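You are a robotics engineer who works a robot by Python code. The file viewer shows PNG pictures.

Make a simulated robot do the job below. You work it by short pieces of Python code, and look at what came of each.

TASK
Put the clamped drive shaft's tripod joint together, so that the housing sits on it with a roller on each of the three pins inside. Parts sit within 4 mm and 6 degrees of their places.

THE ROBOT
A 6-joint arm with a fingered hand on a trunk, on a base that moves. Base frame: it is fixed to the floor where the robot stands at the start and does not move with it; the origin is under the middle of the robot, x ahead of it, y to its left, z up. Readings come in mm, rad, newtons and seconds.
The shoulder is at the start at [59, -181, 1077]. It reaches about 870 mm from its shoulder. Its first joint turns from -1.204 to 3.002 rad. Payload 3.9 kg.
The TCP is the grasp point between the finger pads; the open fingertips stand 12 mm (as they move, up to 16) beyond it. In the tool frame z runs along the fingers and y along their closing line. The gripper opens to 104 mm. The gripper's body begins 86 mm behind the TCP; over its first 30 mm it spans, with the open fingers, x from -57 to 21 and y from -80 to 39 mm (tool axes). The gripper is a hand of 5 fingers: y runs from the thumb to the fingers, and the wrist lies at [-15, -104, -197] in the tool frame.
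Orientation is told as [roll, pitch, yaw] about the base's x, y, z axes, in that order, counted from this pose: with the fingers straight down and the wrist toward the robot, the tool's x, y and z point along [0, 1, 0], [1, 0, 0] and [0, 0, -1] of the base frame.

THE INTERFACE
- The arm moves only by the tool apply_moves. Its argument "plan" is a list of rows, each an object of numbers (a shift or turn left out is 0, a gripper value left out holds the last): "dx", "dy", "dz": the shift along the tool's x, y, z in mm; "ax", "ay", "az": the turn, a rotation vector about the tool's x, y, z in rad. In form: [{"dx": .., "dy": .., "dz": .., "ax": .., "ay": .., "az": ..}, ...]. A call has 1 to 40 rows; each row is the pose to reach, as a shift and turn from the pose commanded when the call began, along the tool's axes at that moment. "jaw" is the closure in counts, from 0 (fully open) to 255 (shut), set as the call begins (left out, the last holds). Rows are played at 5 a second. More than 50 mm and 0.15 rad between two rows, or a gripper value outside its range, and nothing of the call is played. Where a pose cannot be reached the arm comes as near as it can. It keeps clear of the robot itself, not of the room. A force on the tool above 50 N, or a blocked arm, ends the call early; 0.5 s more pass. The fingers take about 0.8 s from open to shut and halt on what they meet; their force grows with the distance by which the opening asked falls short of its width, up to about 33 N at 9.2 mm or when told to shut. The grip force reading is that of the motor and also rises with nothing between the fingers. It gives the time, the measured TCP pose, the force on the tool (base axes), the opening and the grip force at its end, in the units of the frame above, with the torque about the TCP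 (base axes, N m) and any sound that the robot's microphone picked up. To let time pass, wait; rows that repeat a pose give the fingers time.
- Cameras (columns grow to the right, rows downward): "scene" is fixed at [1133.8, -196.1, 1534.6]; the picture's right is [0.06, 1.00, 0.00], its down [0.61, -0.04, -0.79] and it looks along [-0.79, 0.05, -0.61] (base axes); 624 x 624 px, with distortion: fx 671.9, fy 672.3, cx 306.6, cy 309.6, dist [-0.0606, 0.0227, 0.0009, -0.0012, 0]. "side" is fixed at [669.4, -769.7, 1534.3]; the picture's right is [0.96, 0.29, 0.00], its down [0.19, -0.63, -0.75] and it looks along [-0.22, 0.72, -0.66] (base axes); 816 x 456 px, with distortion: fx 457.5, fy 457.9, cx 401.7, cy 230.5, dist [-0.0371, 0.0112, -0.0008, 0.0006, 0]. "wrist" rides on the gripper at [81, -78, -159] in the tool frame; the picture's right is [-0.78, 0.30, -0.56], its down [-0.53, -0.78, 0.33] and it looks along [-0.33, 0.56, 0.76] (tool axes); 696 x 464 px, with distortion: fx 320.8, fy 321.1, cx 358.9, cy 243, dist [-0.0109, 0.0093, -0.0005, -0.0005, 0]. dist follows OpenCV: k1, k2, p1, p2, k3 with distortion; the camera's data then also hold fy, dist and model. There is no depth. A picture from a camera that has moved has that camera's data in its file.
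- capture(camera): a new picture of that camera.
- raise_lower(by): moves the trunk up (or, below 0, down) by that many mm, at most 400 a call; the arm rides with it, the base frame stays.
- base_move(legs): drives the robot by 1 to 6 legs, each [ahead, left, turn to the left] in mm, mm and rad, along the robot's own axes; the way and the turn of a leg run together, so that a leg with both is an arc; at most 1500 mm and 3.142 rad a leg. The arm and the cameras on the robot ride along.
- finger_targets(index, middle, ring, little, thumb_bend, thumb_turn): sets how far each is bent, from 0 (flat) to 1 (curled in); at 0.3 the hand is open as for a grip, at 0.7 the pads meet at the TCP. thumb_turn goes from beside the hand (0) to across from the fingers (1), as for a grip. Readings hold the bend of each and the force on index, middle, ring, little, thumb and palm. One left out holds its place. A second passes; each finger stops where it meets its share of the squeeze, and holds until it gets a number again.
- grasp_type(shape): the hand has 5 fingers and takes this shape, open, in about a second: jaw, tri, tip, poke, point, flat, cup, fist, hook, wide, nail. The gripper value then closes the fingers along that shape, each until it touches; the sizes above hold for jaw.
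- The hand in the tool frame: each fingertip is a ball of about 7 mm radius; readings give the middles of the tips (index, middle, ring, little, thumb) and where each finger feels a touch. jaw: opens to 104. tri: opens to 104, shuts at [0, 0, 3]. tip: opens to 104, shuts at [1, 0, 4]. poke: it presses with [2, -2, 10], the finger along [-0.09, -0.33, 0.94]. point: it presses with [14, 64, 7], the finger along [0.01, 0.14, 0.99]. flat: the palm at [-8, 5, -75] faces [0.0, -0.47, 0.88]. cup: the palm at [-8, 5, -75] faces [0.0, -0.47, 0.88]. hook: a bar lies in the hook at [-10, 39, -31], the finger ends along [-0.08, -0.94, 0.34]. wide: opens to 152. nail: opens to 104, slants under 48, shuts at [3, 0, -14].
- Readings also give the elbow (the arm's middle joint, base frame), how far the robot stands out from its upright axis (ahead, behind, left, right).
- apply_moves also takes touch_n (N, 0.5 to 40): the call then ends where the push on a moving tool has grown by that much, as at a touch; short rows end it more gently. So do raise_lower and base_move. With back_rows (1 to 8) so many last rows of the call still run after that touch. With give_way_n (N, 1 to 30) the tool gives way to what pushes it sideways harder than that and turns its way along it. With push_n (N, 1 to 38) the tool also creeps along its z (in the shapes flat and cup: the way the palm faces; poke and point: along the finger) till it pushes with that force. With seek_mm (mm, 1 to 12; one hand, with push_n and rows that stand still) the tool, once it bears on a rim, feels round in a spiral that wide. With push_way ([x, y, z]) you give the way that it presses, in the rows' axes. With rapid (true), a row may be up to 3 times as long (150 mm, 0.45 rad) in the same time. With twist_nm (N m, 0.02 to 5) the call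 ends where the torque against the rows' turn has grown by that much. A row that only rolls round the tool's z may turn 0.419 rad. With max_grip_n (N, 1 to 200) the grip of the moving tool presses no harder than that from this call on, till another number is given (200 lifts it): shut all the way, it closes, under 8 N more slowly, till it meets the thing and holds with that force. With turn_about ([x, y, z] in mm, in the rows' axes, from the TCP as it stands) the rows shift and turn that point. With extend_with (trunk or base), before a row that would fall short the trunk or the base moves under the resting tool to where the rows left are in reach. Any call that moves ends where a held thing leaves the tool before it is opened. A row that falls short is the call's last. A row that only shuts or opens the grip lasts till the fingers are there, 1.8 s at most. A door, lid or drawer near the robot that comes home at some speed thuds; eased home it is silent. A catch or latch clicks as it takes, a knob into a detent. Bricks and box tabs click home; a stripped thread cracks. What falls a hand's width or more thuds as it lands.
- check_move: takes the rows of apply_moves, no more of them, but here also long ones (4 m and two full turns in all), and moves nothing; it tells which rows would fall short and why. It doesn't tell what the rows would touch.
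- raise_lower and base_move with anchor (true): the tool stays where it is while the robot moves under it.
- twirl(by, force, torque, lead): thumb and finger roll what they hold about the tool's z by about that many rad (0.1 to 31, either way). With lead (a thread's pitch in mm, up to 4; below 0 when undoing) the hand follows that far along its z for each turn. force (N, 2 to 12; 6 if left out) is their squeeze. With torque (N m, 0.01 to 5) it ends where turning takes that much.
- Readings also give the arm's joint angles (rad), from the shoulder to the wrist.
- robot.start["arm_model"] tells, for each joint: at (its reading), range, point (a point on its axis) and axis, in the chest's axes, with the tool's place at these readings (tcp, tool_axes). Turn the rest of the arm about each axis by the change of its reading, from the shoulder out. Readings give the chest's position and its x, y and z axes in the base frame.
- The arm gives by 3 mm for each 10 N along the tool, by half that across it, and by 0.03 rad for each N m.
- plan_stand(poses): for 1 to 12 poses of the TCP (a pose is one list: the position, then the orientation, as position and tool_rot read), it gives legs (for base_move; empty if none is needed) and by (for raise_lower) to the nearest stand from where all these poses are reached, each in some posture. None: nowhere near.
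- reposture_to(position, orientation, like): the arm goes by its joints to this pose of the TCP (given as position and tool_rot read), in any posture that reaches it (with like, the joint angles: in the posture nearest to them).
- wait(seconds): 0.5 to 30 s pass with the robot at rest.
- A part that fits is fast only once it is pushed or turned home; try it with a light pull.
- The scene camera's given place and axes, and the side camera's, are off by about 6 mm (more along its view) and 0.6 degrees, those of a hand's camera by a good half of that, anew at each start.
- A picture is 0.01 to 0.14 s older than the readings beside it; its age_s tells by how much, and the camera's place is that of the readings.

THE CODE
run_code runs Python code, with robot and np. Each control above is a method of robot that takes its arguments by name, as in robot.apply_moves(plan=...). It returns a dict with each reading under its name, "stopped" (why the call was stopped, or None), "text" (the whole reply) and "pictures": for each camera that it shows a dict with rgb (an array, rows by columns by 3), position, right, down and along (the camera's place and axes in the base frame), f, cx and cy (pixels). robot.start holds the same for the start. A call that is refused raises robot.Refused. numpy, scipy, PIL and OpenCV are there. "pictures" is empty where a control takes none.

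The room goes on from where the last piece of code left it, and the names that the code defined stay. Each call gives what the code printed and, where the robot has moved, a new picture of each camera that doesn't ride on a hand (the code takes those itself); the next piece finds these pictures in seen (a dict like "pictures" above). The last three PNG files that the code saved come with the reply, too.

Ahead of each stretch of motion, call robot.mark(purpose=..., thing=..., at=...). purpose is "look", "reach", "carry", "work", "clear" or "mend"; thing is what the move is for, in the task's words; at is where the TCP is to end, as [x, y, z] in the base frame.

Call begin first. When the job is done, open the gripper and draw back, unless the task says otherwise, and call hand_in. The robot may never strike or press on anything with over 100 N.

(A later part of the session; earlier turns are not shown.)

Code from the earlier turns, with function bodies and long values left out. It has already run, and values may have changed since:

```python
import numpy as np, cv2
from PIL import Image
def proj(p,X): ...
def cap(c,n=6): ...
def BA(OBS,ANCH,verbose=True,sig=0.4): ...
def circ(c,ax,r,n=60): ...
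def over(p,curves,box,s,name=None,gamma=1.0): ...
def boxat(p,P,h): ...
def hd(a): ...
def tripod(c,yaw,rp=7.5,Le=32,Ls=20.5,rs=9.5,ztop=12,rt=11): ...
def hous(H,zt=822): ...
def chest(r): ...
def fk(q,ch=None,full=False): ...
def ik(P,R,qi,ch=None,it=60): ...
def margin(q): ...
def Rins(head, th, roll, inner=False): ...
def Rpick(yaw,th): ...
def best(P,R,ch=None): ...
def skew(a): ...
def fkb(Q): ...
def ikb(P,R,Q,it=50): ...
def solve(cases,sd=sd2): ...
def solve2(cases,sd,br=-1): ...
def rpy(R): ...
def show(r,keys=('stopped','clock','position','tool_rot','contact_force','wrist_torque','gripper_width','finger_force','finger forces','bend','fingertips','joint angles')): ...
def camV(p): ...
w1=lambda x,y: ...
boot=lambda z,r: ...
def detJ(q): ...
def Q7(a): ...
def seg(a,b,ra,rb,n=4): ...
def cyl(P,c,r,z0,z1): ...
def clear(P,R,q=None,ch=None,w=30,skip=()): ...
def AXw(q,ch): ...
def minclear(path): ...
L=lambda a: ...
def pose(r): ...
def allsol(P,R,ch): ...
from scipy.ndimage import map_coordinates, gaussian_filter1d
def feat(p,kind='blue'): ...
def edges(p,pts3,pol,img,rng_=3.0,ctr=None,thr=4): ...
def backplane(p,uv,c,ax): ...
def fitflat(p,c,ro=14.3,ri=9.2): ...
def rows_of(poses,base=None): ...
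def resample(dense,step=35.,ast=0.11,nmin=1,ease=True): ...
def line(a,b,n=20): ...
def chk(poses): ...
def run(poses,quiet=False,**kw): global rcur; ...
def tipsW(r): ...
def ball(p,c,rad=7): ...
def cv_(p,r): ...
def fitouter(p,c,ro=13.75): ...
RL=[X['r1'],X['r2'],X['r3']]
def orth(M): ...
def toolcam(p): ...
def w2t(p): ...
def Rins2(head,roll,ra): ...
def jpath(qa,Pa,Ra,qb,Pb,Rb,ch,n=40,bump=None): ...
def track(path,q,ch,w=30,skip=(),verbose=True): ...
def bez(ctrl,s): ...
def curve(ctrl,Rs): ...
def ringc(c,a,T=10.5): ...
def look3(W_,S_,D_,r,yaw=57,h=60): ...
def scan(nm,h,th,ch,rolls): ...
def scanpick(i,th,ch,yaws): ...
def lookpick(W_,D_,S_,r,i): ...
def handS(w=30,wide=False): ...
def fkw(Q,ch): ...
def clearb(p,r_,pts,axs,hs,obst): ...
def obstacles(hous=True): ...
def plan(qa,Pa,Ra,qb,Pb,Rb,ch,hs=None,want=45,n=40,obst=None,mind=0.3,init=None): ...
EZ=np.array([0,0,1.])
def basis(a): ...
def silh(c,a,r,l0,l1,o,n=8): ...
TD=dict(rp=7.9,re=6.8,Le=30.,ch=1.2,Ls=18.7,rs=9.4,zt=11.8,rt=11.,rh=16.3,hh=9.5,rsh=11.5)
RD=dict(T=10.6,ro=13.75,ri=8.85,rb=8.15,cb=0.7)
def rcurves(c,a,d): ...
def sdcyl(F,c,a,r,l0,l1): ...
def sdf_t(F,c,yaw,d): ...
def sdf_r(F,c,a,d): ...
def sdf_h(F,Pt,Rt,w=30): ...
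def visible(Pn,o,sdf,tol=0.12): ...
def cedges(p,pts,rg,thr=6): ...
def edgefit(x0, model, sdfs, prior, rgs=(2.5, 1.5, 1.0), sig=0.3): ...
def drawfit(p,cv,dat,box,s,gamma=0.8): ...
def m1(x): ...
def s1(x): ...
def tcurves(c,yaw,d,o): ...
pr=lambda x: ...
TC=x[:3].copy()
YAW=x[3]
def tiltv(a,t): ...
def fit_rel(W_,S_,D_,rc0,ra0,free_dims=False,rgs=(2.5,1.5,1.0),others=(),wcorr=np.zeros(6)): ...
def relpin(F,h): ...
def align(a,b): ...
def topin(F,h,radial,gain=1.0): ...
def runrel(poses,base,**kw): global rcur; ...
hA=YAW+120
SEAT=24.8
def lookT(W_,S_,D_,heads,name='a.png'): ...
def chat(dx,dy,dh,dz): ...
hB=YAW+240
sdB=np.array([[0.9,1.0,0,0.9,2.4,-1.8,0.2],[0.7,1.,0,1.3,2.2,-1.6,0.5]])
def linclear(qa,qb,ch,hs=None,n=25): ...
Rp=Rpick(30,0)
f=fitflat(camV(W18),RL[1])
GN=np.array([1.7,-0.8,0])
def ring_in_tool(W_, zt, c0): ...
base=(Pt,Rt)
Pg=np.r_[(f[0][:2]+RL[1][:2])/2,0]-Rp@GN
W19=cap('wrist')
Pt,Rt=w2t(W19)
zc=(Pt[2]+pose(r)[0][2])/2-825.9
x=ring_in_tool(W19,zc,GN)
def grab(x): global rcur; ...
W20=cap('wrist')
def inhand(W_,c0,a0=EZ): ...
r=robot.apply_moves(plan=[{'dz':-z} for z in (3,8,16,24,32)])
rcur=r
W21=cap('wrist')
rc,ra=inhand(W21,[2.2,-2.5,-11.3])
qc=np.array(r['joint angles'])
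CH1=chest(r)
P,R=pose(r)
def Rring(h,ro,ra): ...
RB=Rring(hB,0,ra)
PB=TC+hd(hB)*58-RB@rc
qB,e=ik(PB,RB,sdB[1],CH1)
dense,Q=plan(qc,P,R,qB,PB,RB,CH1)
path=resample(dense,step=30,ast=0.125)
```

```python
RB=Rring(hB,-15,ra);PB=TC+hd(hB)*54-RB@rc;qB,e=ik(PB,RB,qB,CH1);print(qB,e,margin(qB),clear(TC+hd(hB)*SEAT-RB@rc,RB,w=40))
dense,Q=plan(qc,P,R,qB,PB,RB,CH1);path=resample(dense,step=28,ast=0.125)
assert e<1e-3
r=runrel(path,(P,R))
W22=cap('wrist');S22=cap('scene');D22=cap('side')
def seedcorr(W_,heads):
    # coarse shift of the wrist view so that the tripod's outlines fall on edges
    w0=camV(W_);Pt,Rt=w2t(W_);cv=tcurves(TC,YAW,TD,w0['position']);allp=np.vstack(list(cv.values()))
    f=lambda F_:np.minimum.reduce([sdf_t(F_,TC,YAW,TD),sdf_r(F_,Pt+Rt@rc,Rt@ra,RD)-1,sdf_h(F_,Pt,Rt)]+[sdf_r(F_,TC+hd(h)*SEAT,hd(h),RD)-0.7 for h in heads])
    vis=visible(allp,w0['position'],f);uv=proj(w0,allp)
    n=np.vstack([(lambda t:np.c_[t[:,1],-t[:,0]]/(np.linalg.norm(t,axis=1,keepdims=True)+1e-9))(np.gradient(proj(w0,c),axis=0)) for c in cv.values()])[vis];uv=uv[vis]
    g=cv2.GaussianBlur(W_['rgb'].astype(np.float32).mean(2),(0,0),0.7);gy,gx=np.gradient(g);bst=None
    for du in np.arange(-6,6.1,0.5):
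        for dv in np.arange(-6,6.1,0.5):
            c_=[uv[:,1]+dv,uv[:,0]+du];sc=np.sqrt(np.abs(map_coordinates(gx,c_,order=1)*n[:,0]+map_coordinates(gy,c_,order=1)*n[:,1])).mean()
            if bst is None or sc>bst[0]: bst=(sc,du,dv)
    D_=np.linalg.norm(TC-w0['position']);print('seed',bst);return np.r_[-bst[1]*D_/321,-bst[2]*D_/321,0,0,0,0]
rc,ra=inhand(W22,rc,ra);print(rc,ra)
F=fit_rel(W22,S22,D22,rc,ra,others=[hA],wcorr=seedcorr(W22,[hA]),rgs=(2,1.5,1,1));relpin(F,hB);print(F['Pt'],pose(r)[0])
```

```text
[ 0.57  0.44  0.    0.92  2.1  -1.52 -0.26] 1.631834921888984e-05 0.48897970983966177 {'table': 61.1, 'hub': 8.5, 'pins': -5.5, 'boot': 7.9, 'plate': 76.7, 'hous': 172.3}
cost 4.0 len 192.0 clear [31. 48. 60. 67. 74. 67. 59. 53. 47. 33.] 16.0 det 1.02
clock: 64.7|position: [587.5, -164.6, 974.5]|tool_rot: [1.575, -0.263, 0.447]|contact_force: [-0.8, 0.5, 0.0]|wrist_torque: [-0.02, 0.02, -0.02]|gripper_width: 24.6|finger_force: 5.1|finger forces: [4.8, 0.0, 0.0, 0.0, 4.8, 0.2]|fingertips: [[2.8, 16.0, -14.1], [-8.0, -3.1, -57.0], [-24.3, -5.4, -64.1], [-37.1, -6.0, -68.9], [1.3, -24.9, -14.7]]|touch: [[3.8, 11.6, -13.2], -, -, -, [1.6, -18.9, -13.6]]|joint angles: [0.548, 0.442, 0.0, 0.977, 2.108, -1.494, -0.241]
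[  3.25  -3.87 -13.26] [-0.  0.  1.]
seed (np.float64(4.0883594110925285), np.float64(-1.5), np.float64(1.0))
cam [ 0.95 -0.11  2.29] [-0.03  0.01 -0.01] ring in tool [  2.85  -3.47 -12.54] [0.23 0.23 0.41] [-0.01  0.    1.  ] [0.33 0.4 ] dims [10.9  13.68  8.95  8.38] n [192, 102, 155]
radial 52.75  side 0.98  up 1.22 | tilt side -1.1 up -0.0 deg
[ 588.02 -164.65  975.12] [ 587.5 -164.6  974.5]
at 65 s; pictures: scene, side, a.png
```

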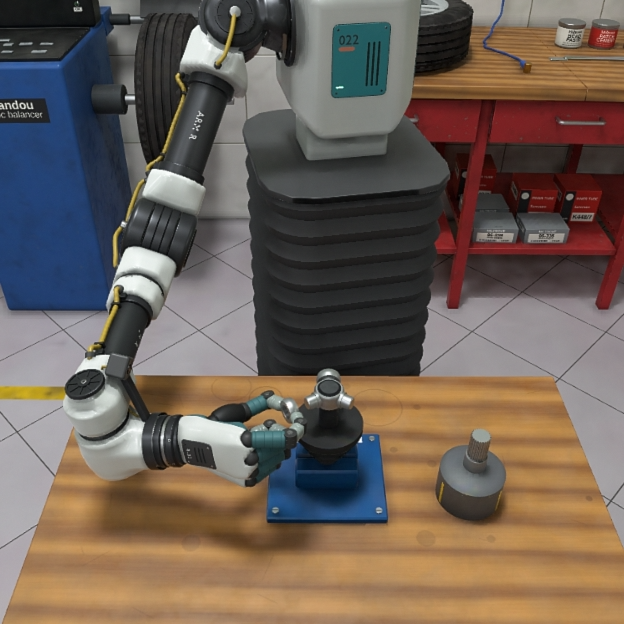

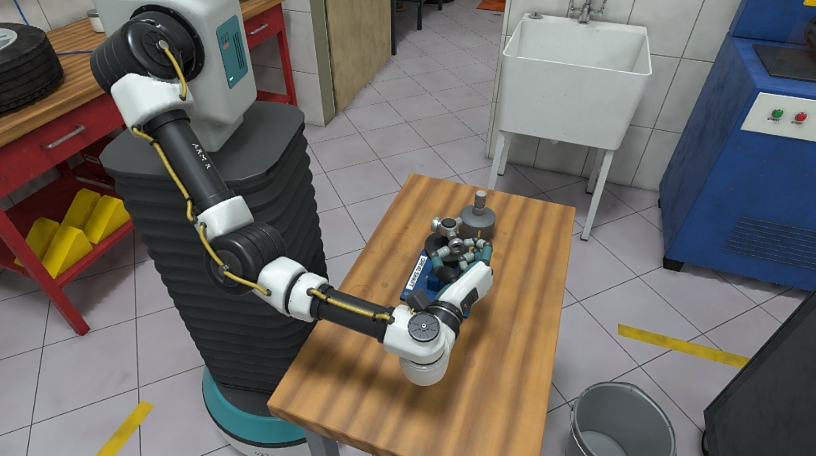

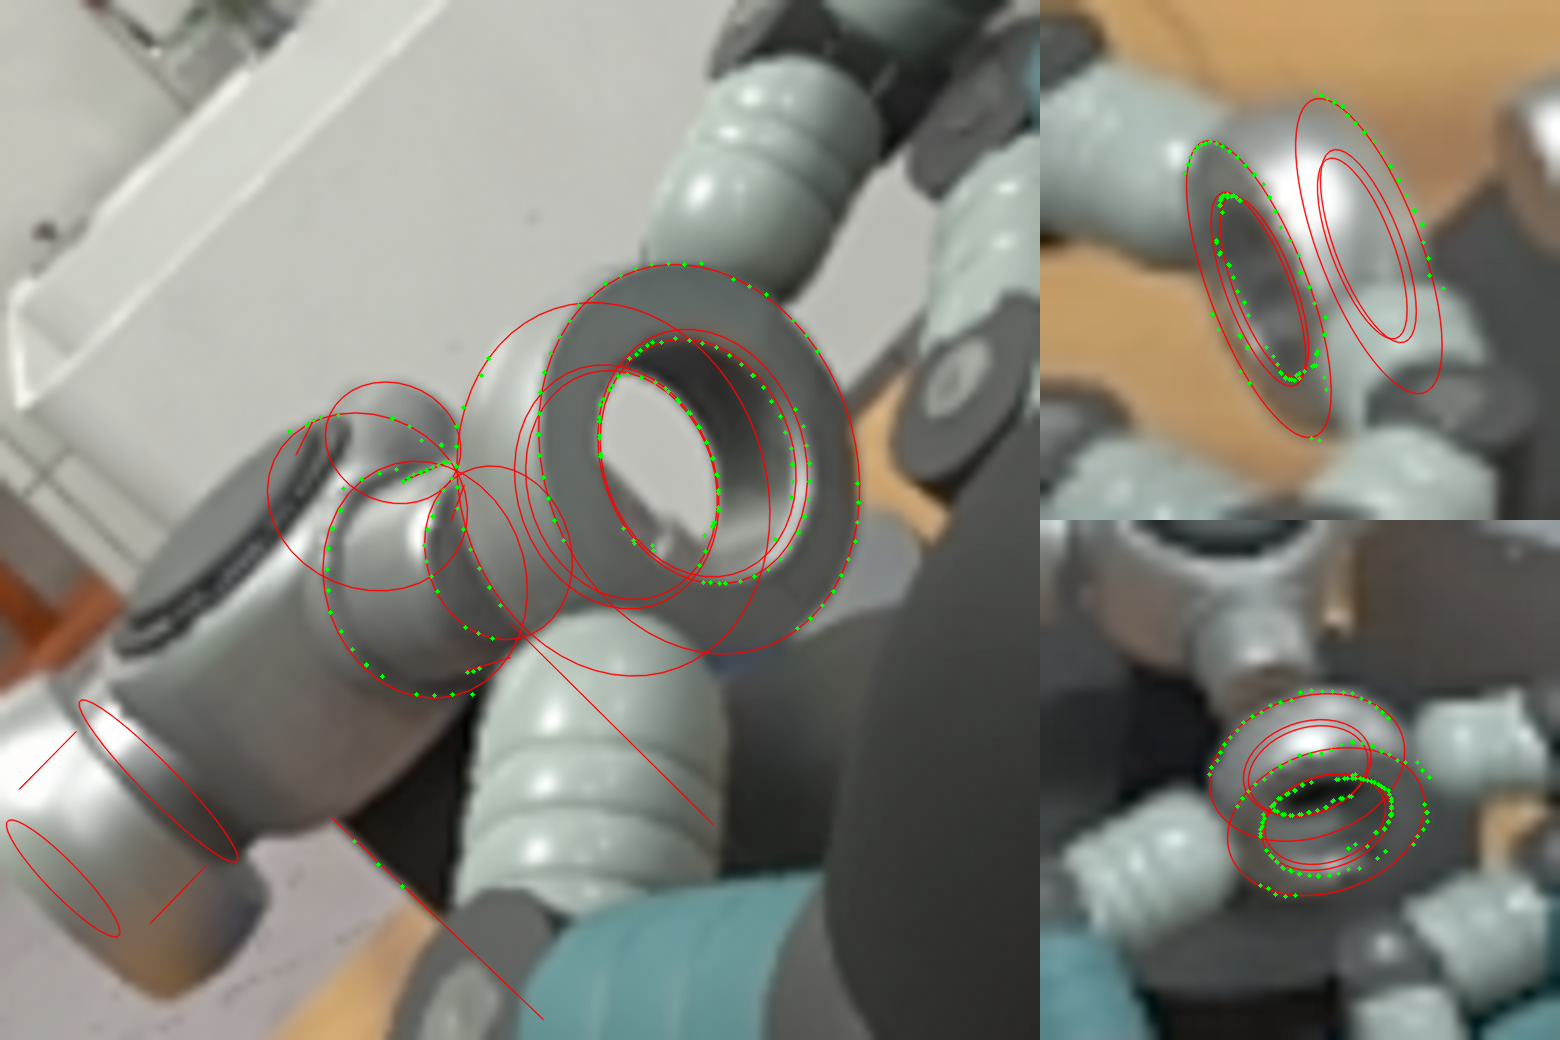

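```python
def meas(F,h,others):
    W_=cap('wrist');S_=cap('scene');D_=cap('side')
    F=fit_rel(W_,S_,D_,F['rc'],F['ra'],others=others,wcorr=F['x'][:6]);relpin(F,h);print(F['Pt'],pose(rcur)[0]);F['pics']=(W_,S_,D_);return F
base=(F['Pt'],F['Rt']);path=resample(line(base,topin(F,hB,38.8)),step=6,ast=0.05)
r=runrel(path,base)
F=meas(F,hB,[hA])
```

```text
clock: 65.9|position: [580.8, -153.5, 974.3]|tool_rot: [1.579, -0.262, 0.473]|contact_force: [0.3, 0.1, -0.7]|wrist_torque: [0.0, -0.05, 0.02]|gripper_width: 23.9|finger_force: 5.1|finger forces: [4.6, 0.0, 0.0, 0.1, 4.5, 0.1]|fingertips: [[2.8, 16.0, -14.1], [-8.0, -3.1, -57.0], [-24.3, -5.4, -64.1], [-37.1, -6.0, -68.9], [2.3, -25.3, -14.6]]|touch: [[4.1, 9.6, -14.2], -, -, -, [2.0, -18.6, -13.2]]|joint angles: [0.536, 0.422, 0.0, 1.002, 2.098, -1.499, -0.23]
cam [-0.8   0.48  1.54] [ 0.    0.03 -0.03] ring in tool [  3.53  -3.89 -12.49] [0.23 0.23 0.42] [0.01 0.04 1.  ] [0.33 0.41] dims [10.9  13.68  8.95  8.38] n [179, 90, 132]
radial 39.03  side -0.29  up 0.15 | tilt side -1.2 up -1.5 deg
[ 580.93 -152.76  973.54] [ 580.8 -153.5  974.3]
at 66 s; pictures: scene, side, a.png
```

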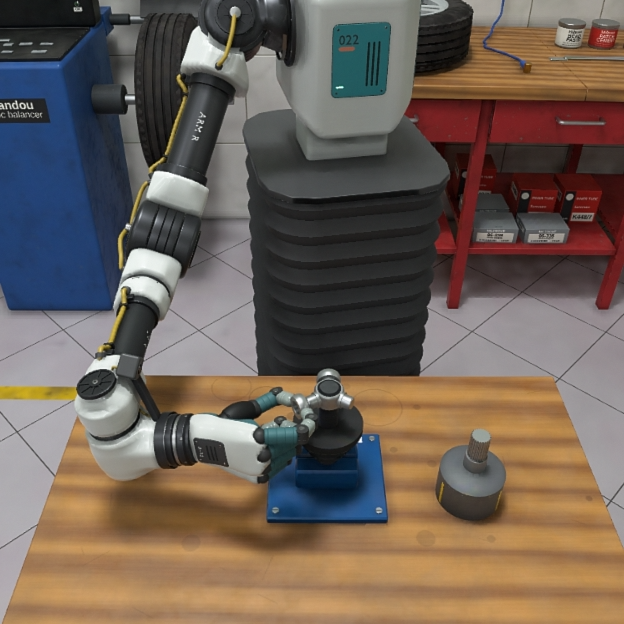

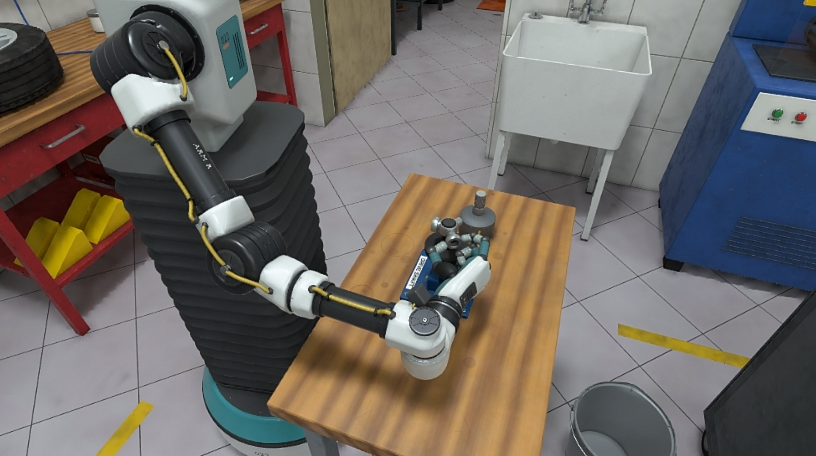

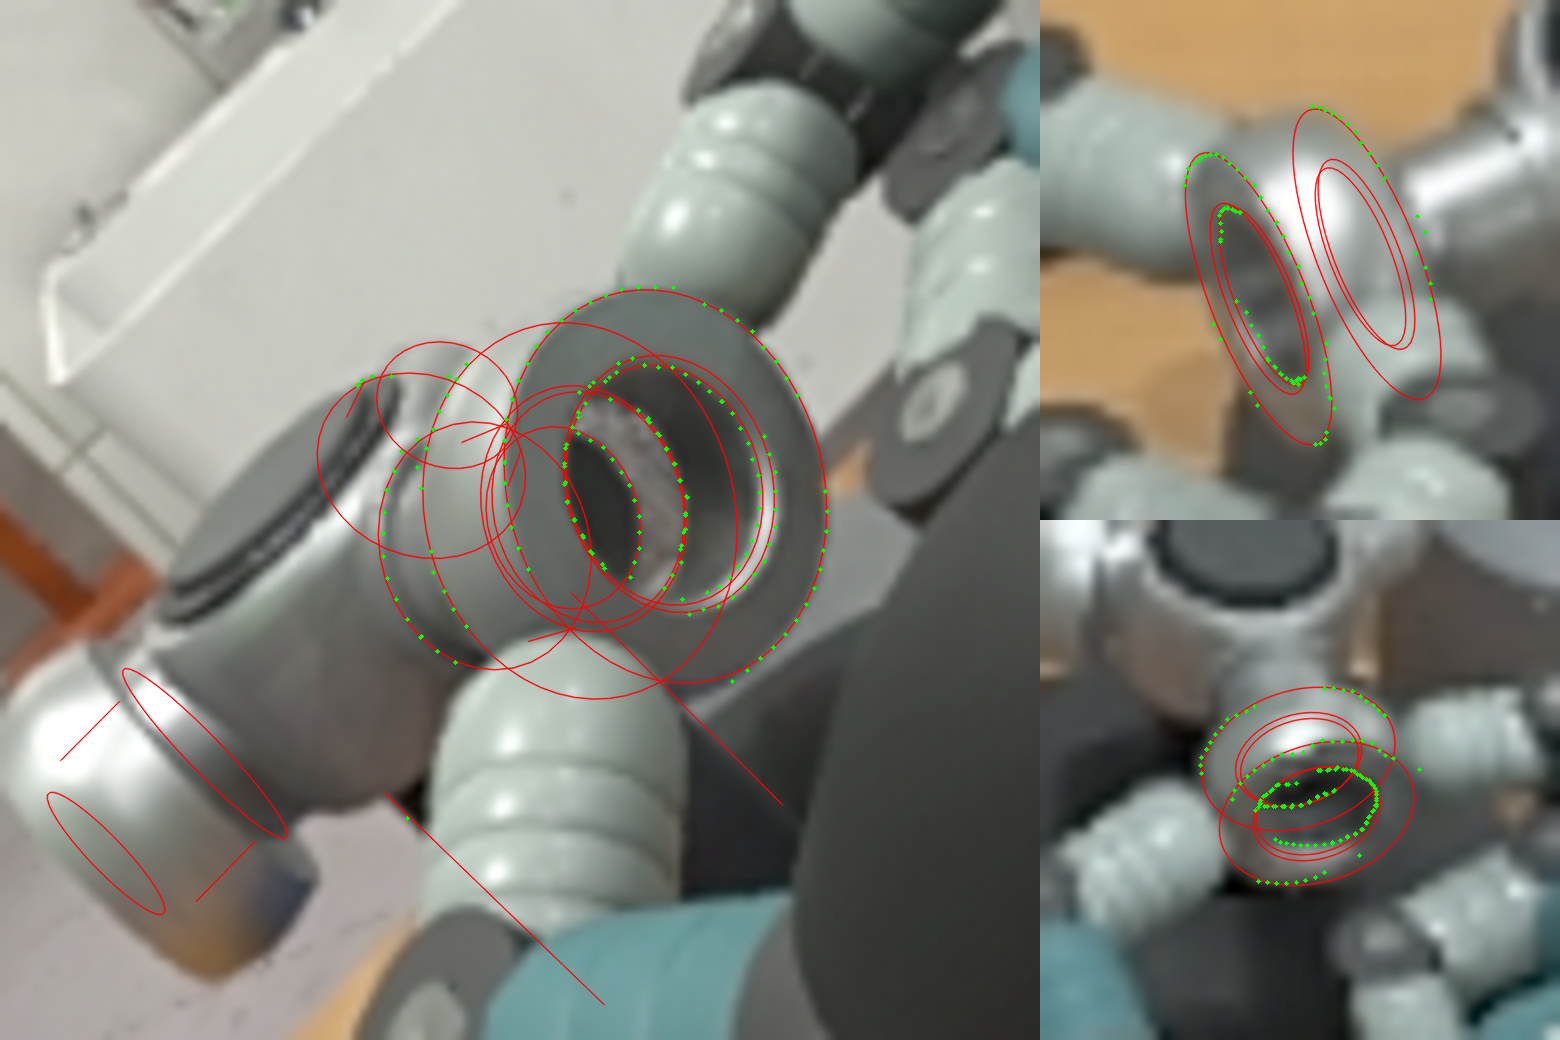

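```python
base=(F['Pt'],F['Rt'])
path=[topin(F,hB,x_,0.8) for x_ in (37.8,36.3,34.7,33.1,31.5,29.9,28.3,26.8,25.5,24.6,24.1,24.1,24.1)]
r=runrel(path,base,touch_n=3.5)
F=meas(F,hB,[hA])
```

```text
clock: 68.7|position: [572.8, -140.6, 974.0]|tool_rot: [1.557, -0.262, 0.497]|contact_force: [1.1, -2.6, -0.6]|mean force: [0.8, -1.97, -0.34]|wrist_torque: [-0.02, -0.03, 0.0]|gripper_width: 23.8|finger_force: 4.6|finger forces: [6.2, 0.0, 0.0, 0.0, 6.8, 0.0]|fingertips: [[3.4, 15.7, -14.0], [-8.0, -3.1, -57.0], [-24.3, -5.4, -64.1], [-37.1, -6.0, -68.9], [0.8, -23.9, -14.8]]|touch: [[4.3, 10.2, -13.9], -, -, -, [1.4, -19.5, -13.2]]|joint angles: [0.506, 0.407, 0.0, 1.079, 2.068, -1.48, -0.204]
cam [ 0.18 -0.33  1.65] [-0.   -0.    0.01] ring in tool [  3.24  -3.69 -12.88] [0.25 0.27 0.45] [0.02 0.04 1.  ] [0.47 0.56] dims [10.9  13.68  8.95  8.38] n [147, 101, 117]
radial 24.57  side -0.27  up 0.17 | tilt side -0.1 up -0.9 deg
[ 573.87 -139.66  973.48] [ 572.8 -140.6  974. ]
at 69 s; pictures: scene, side, a.png
```

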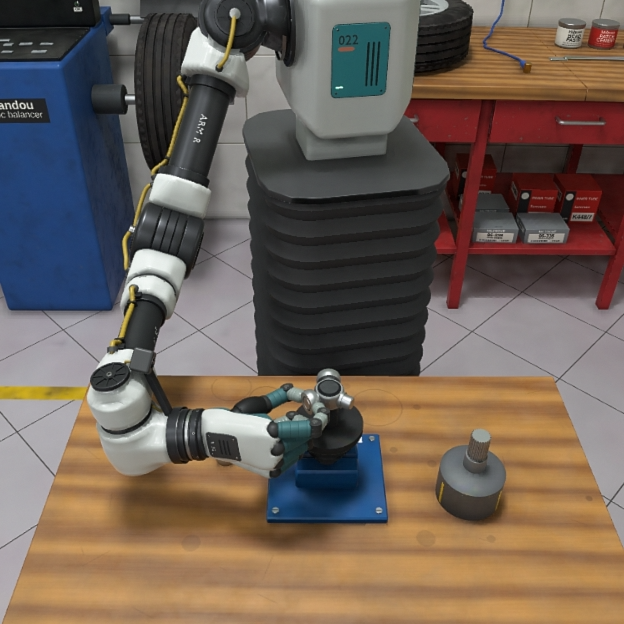

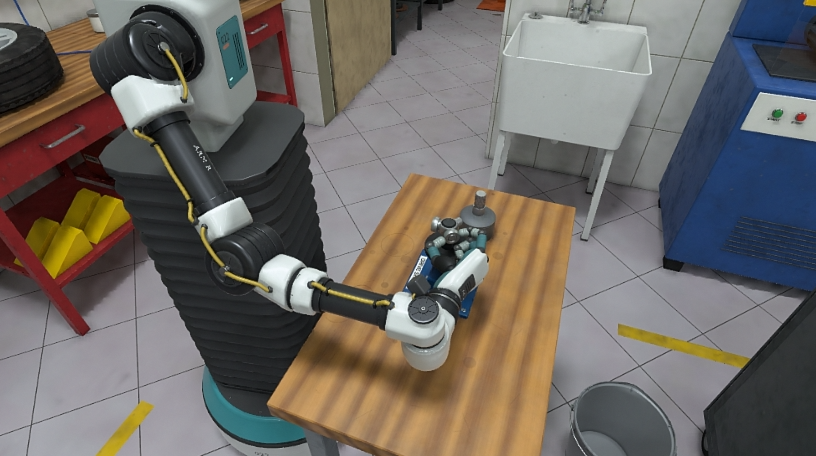

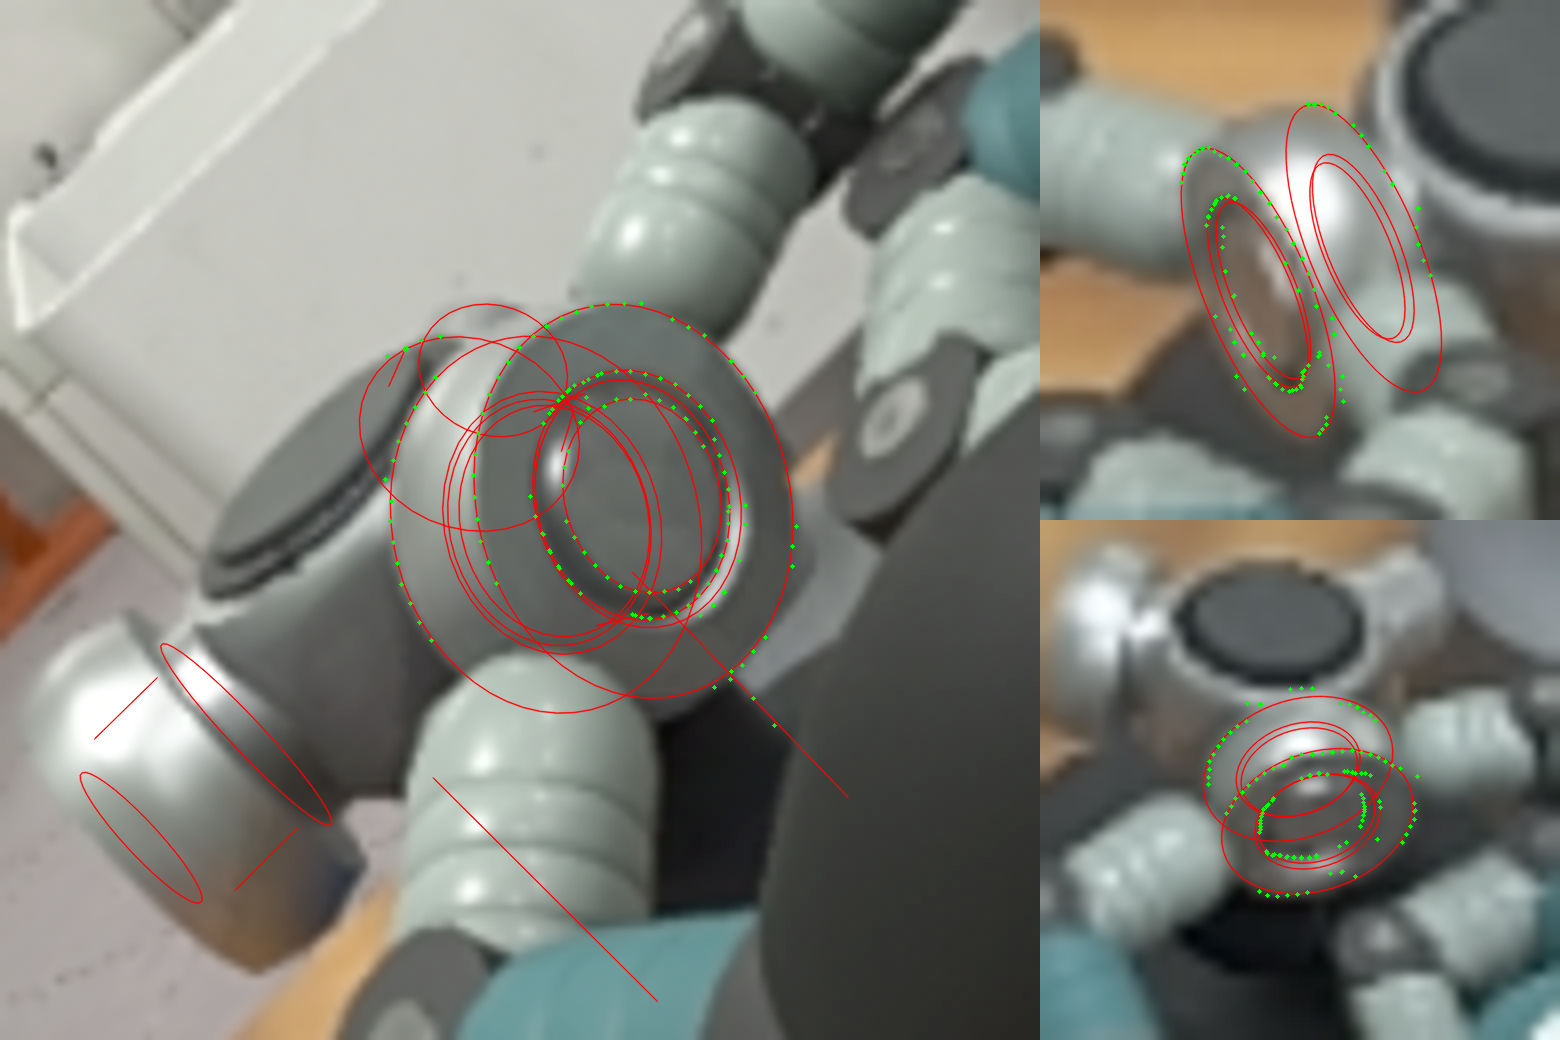

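```python
robot.mark(purpose='clear',thing='second roller',at=L(pose(rcur)[0]+hd(hB)*36))
base=(F['Pt'],F['Rt']);yv=F['Rt'][:,1]
r=runrel([base]*2,base,jaw=150)
P,R=pose(r);qc=np.array(r['joint angles']);CH1=chest(r)
back=[(P+hd(hB)*d-yv*s,R) for d,s in ((1,1.5),(7,2),(18,2),(32,2))]
qb,e=ik(back[-1][0]+fk(qc,CH1)[0]-P,R,qc,CH1);assert e<1e-3
Rp=Rpick(-3,0);Ppre=np.r_[RL[0][:2],868]
qp,e=ik(Ppre,Rp,Q7([0,0.2,1.9,0.1,-1.2,0.2]),CH1);print(qp,e,margin(qp),clear(np.r_[RL[0][:2],813],Rp,w=42))
dense,Q=plan(qb,back[-1][0],R,qp,Ppre,Rp,CH1,hs=handS(42));path=back+resample(dense,step=32,ast=0.125)
print(len(path),[tuple(p.round().astype(int).tolist()) for p,_ in path[::2]]);print(chk(path)[:250])
W_=cap('wrist');lookT(W_,cap('scene',3),cap('side',3),[hA,hB],'b.png')
```

```text
clock: 70.3|position: [573.0, -140.7, 973.4]|tool_rot: [1.557, -0.262, 0.497]|contact_force: [0.3, -0.7, 0.3]|mean force: [0.43, -0.7, -0.19]|wrist_torque: [0.0, 0.0, 0.02]|gripper_width: 43.1|finger_force: 0.1|finger forces: [0.1, 0.1, 0.0, 0.0, 0.0, 0.0]|fingertips: [[2.2, 28.7, -14.2], [-8.0, -4.4, -47.3], [-24.3, -6.4, -57.0], [-36.7, -8.1, -61.7], [1.6, -29.1, -15.1]]|joint angles: [0.504, 0.405, 0.0, 1.08, 2.068, -1.478, -0.204]
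[ 0.04  0.09  0.    2.03 -0.04 -1.42  0.21] 1.106989326012295e-06 0.4826965296900929 {'table': -1.2, 'hub': 80.8, 'pins': 66.8, 'boot': 65.0, 'plate': 20.7, 'hous': 222.8}
cost 6.4 len 200.0 clear [18. 42. 46. 46. 45. 48. 56. 53. 48. 47.] 50.0 det 0.77
19 [(572, -142, 973), (579, -158, 973), (590, -176, 968), (602, -193, 952), (607, -203, 938), (600, -209, 922), (585, -226, 899), (571, -251, 877), (550, -264, 866), (522, -262, 868)]
every row is in reach
fingertips at the last pose, as now bent (base frame): [[551.0, -261.0, 882.0], [517.0, -269.0, 915.0], [514.0, -286.0, 925.0], [512.0, -297.0, 930.0], [492.0, -259.0, 883.0]]
at 70 s; pictures: scene, side, b.png
```

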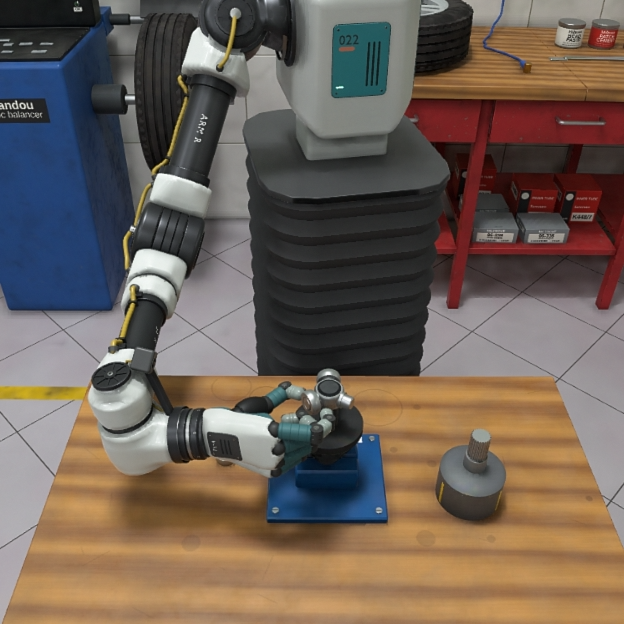

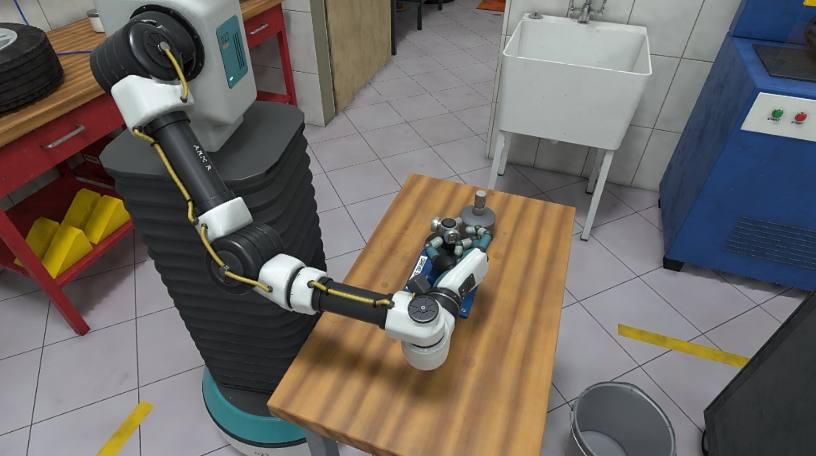

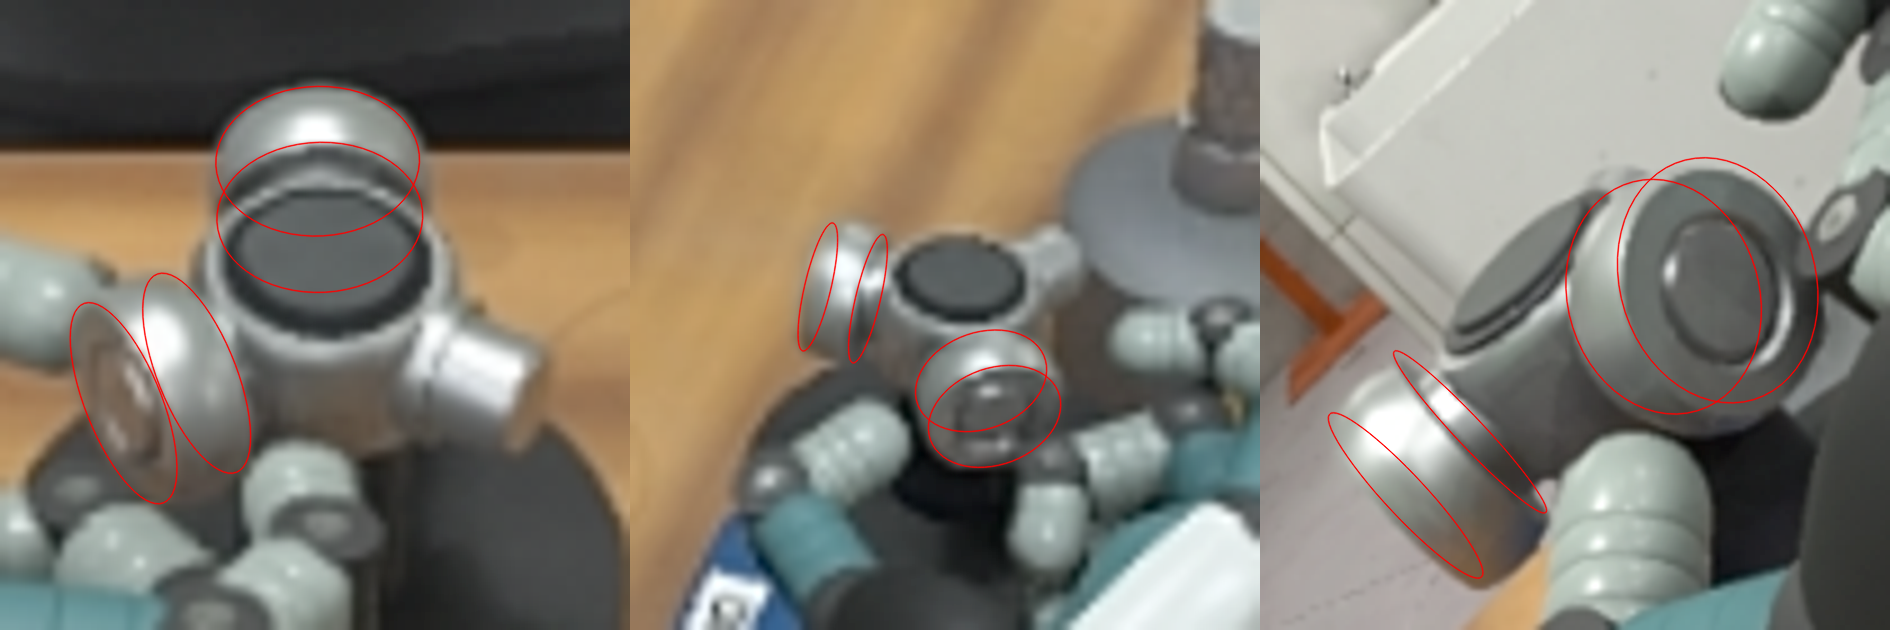

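```python
r=runrel(path[:4],(P,R))
robot.mark(purpose='reach',thing='third roller',at=[float(RL[0][0]),float(RL[0][1]),814.0])
r=runrel(path[4:],path[3])
W23=cap('wrist');Pt,Rt=w2t(W23);f=fitflat(camV(W23),RL[0]);print(f,RL[0],Pt,pose(r)[0])
lookpick(W23,cap('side',3),cap('scene',3),r,0)
```

```text
clock: 71.7|position: [585.1, -167.7, 972.2]|tool_rot: [1.557, -0.262, 0.497]|contact_force: [0.1, 0.1, -0.1]|wrist_torque: [0.01, 0.0, 0.04]|gripper_width: 43.1|finger_force: 0.1|finger forces: [0.1, 0.1, 0.0, 0.1, 0.0, 0.0]|fingertips: [[2.2, 28.7, -14.2], [-8.0, -4.4, -47.3], [-24.3, -6.8, -55.2], [-36.7, -8.1, -61.7], [1.6, -29.1, -15.1]]|joint angles: [0.59, 0.436, 0.0, 0.915, 2.077, -1.56, -0.26]
clock: 75.1|position: [519.0, -263.1, 869.7]|tool_rot: [0.0, -0.004, -0.059]|contact_force: [0.8, 0.7, 0.3]|wrist_torque: [-0.05, 0.01, 0.0]|gripper_width: 43.1|finger_force: 0.0|finger forces: [0.1, 0.0, 0.0, 0.0, 0.0, 0.0]|fingertips: [[2.2, 28.7, -14.2], [-8.0, -4.4, -47.3], [-24.3, -6.8, -55.2], [-36.7, -8.1, -61.7], [1.6, -29.1, -15.1]]|joint angles: [0.038, 0.079, 0.0, 2.044, -0.059, -1.426, 0.215]
(array([ 523.56, -262.6 ,  830.84]), np.float64(13.898498599312454), np.float64(8.804329096160673), np.float64(0.11545227887974782)) [ 522.06 -262.34  830.84] [ 520.59 -262.42  869.39] [ 519.  -263.1  869.7]
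at 75 s; pictures: scene, side, a.png, b.png
```

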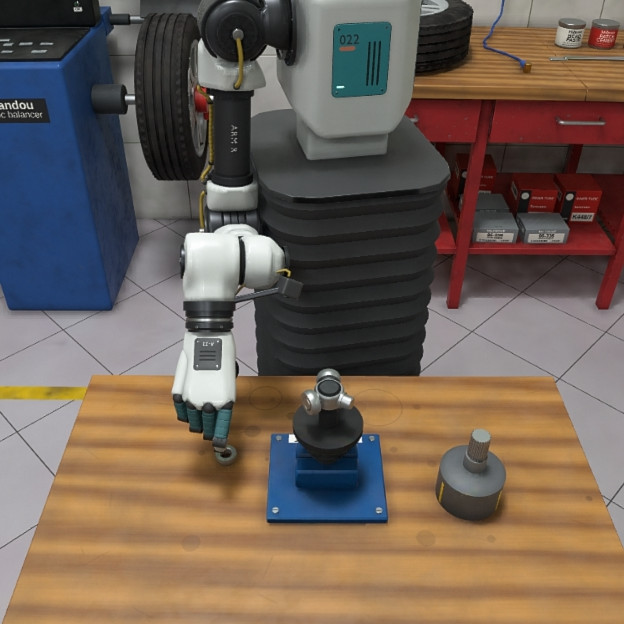

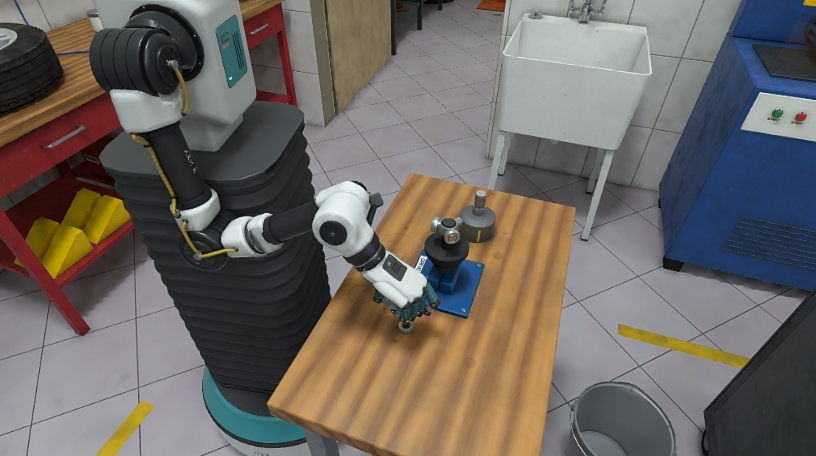

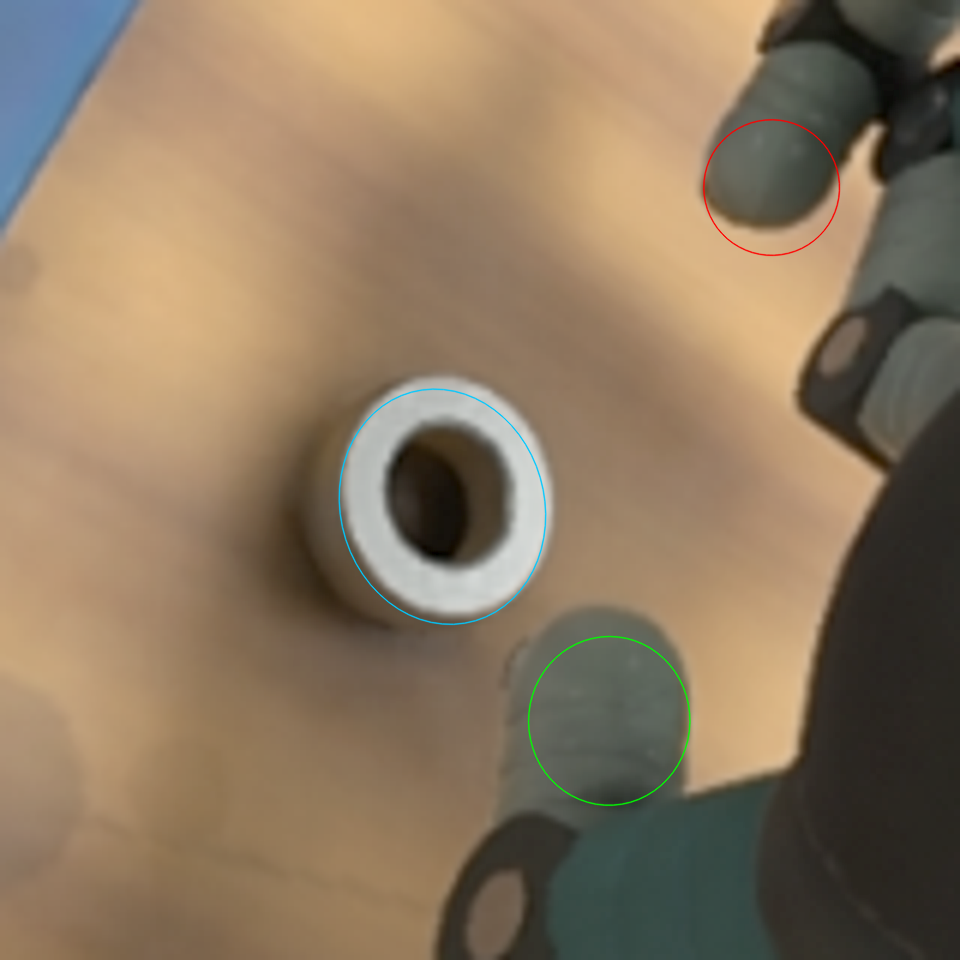

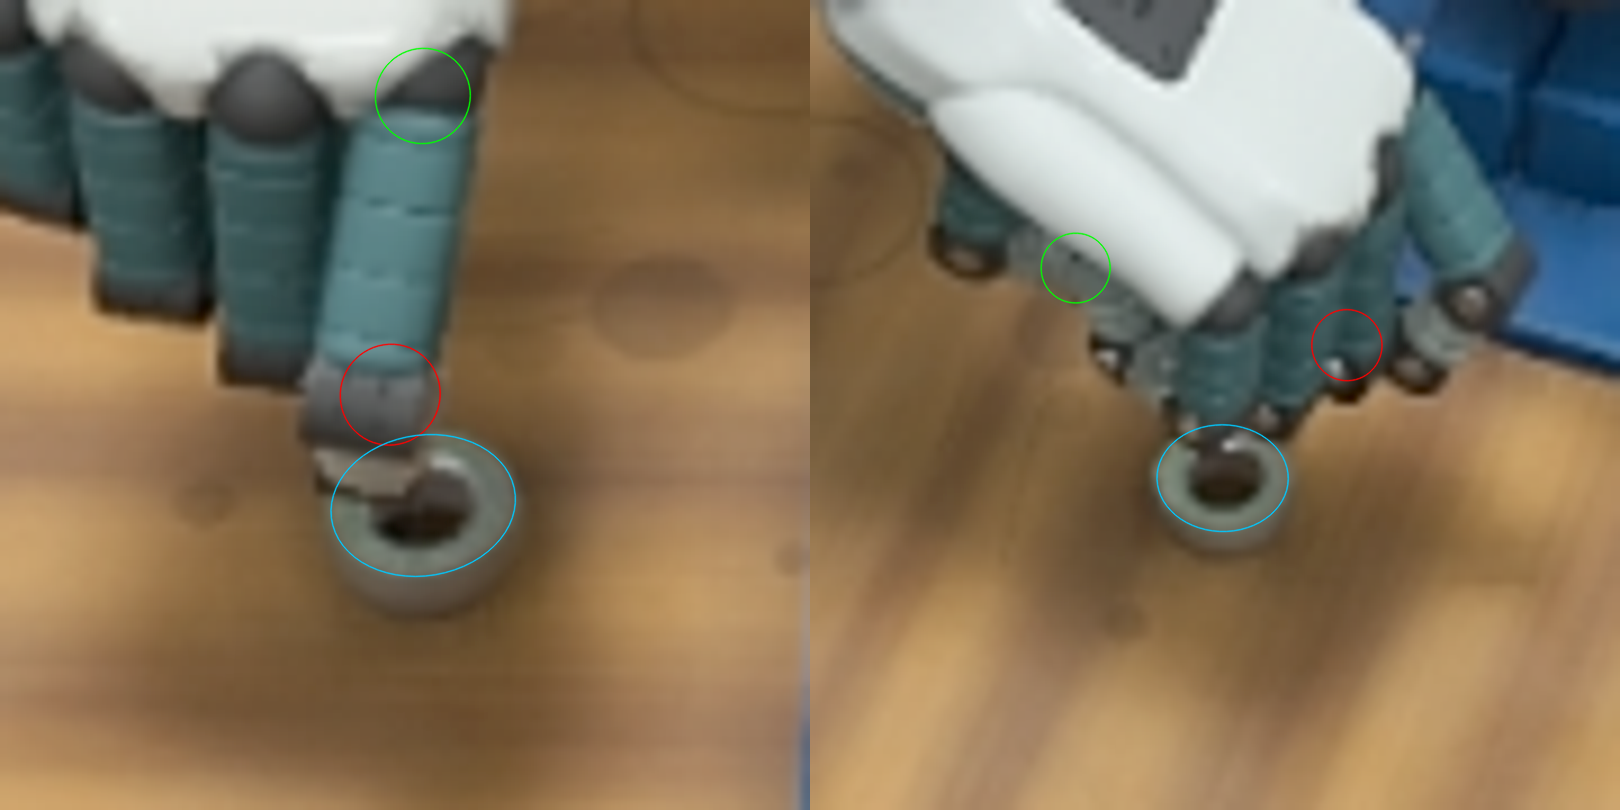

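```python
base=(Pt,Rt);Pg=np.r_[f[0][:2],0]-Rp@GN
path=resample(curve([Pt,np.r_[Pg[:2],855],np.r_[Pg[:2],840],np.r_[Pg[:2],821]],[Rp]*30),step=14)
r=runrel(path,base)
W24=cap('wrist');Pt,Rt=w2t(W24);zc=(Pt[2]+pose(r)[0][2])/2-825.9
x=ring_in_tool(W24,zc,GN);print(zc,x,Pt)
assert np.abs(x[:2]-GN[:2]).max()<3 and abs(x[2]-zc)<2
r=grab(x)
W25=cap('wrist');print(ring_in_tool(W25,-12,[1.8,-1.8]))
```

```text
clock: 76.5|position: [525.7, -263.4, 819.9]|tool_rot: [0.003, 0.0, -0.05]|contact_force: [0.0, 0.5, 0.6]|wrist_torque: [0.01, 0.01, 0.04]|gripper_width: 43.1|finger_force: 0.0|finger forces: [0.1, 0.0, 0.1, 0.0, 0.0, 0.0]|fingertips: [[2.2, 28.7, -14.2], [-8.0, -4.4, -47.3], [-24.3, -6.8, -55.2], [-36.7, -8.1, -61.7], [1.6, -29.1, -15.1]]|joint angles: [0.005, 0.08, 0.0, 1.908, -0.054, -1.258, 0.218]
-6.243479040605052 [ 0.97 -2.28 -5.48] [ 525.81 -265.11  819.41]
stopped None | position [524.1, -263.5, 816.1] | contact_force [0.3, 0.3, -0.1] | finger forces [0.0, 0.1, 0.0, 0.0, 0.0, 0.2] | 
stopped None | position [523.3, -263.7, 813.9] | contact_force [-1.0, -0.6, 4.2] | finger forces [1.5, 0.1, 0.0, 0.0, 3.0, 0.0] | touch [[4.3, 25.1, -7.1], None, None, None, [-2.1, -24.2, -7.0]] | 
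stopped None | position [523.4, -263.5, 813.4] | contact_force [0.3, 0.5, 2.7] | gripper_width 24.6 | finger forces [8.0, 0.0, 0.1, 0.1, 6.2, 0.1] | fingertips [[1.6, 18.1, -14.5], [-7.4, -3.4, -54.2], [-24.0, -6.9, -62.5], [-35.8, -8.3, -66.8], [2.4, -21.6, -14.8]] | touch [[3.4, 15.0, -11.4], None, None, None, [2.1, -15.3, -14.1]] | 
[  0.92   0.68 -12.26]
at 81 s; pictures: scene, side, a.png
```

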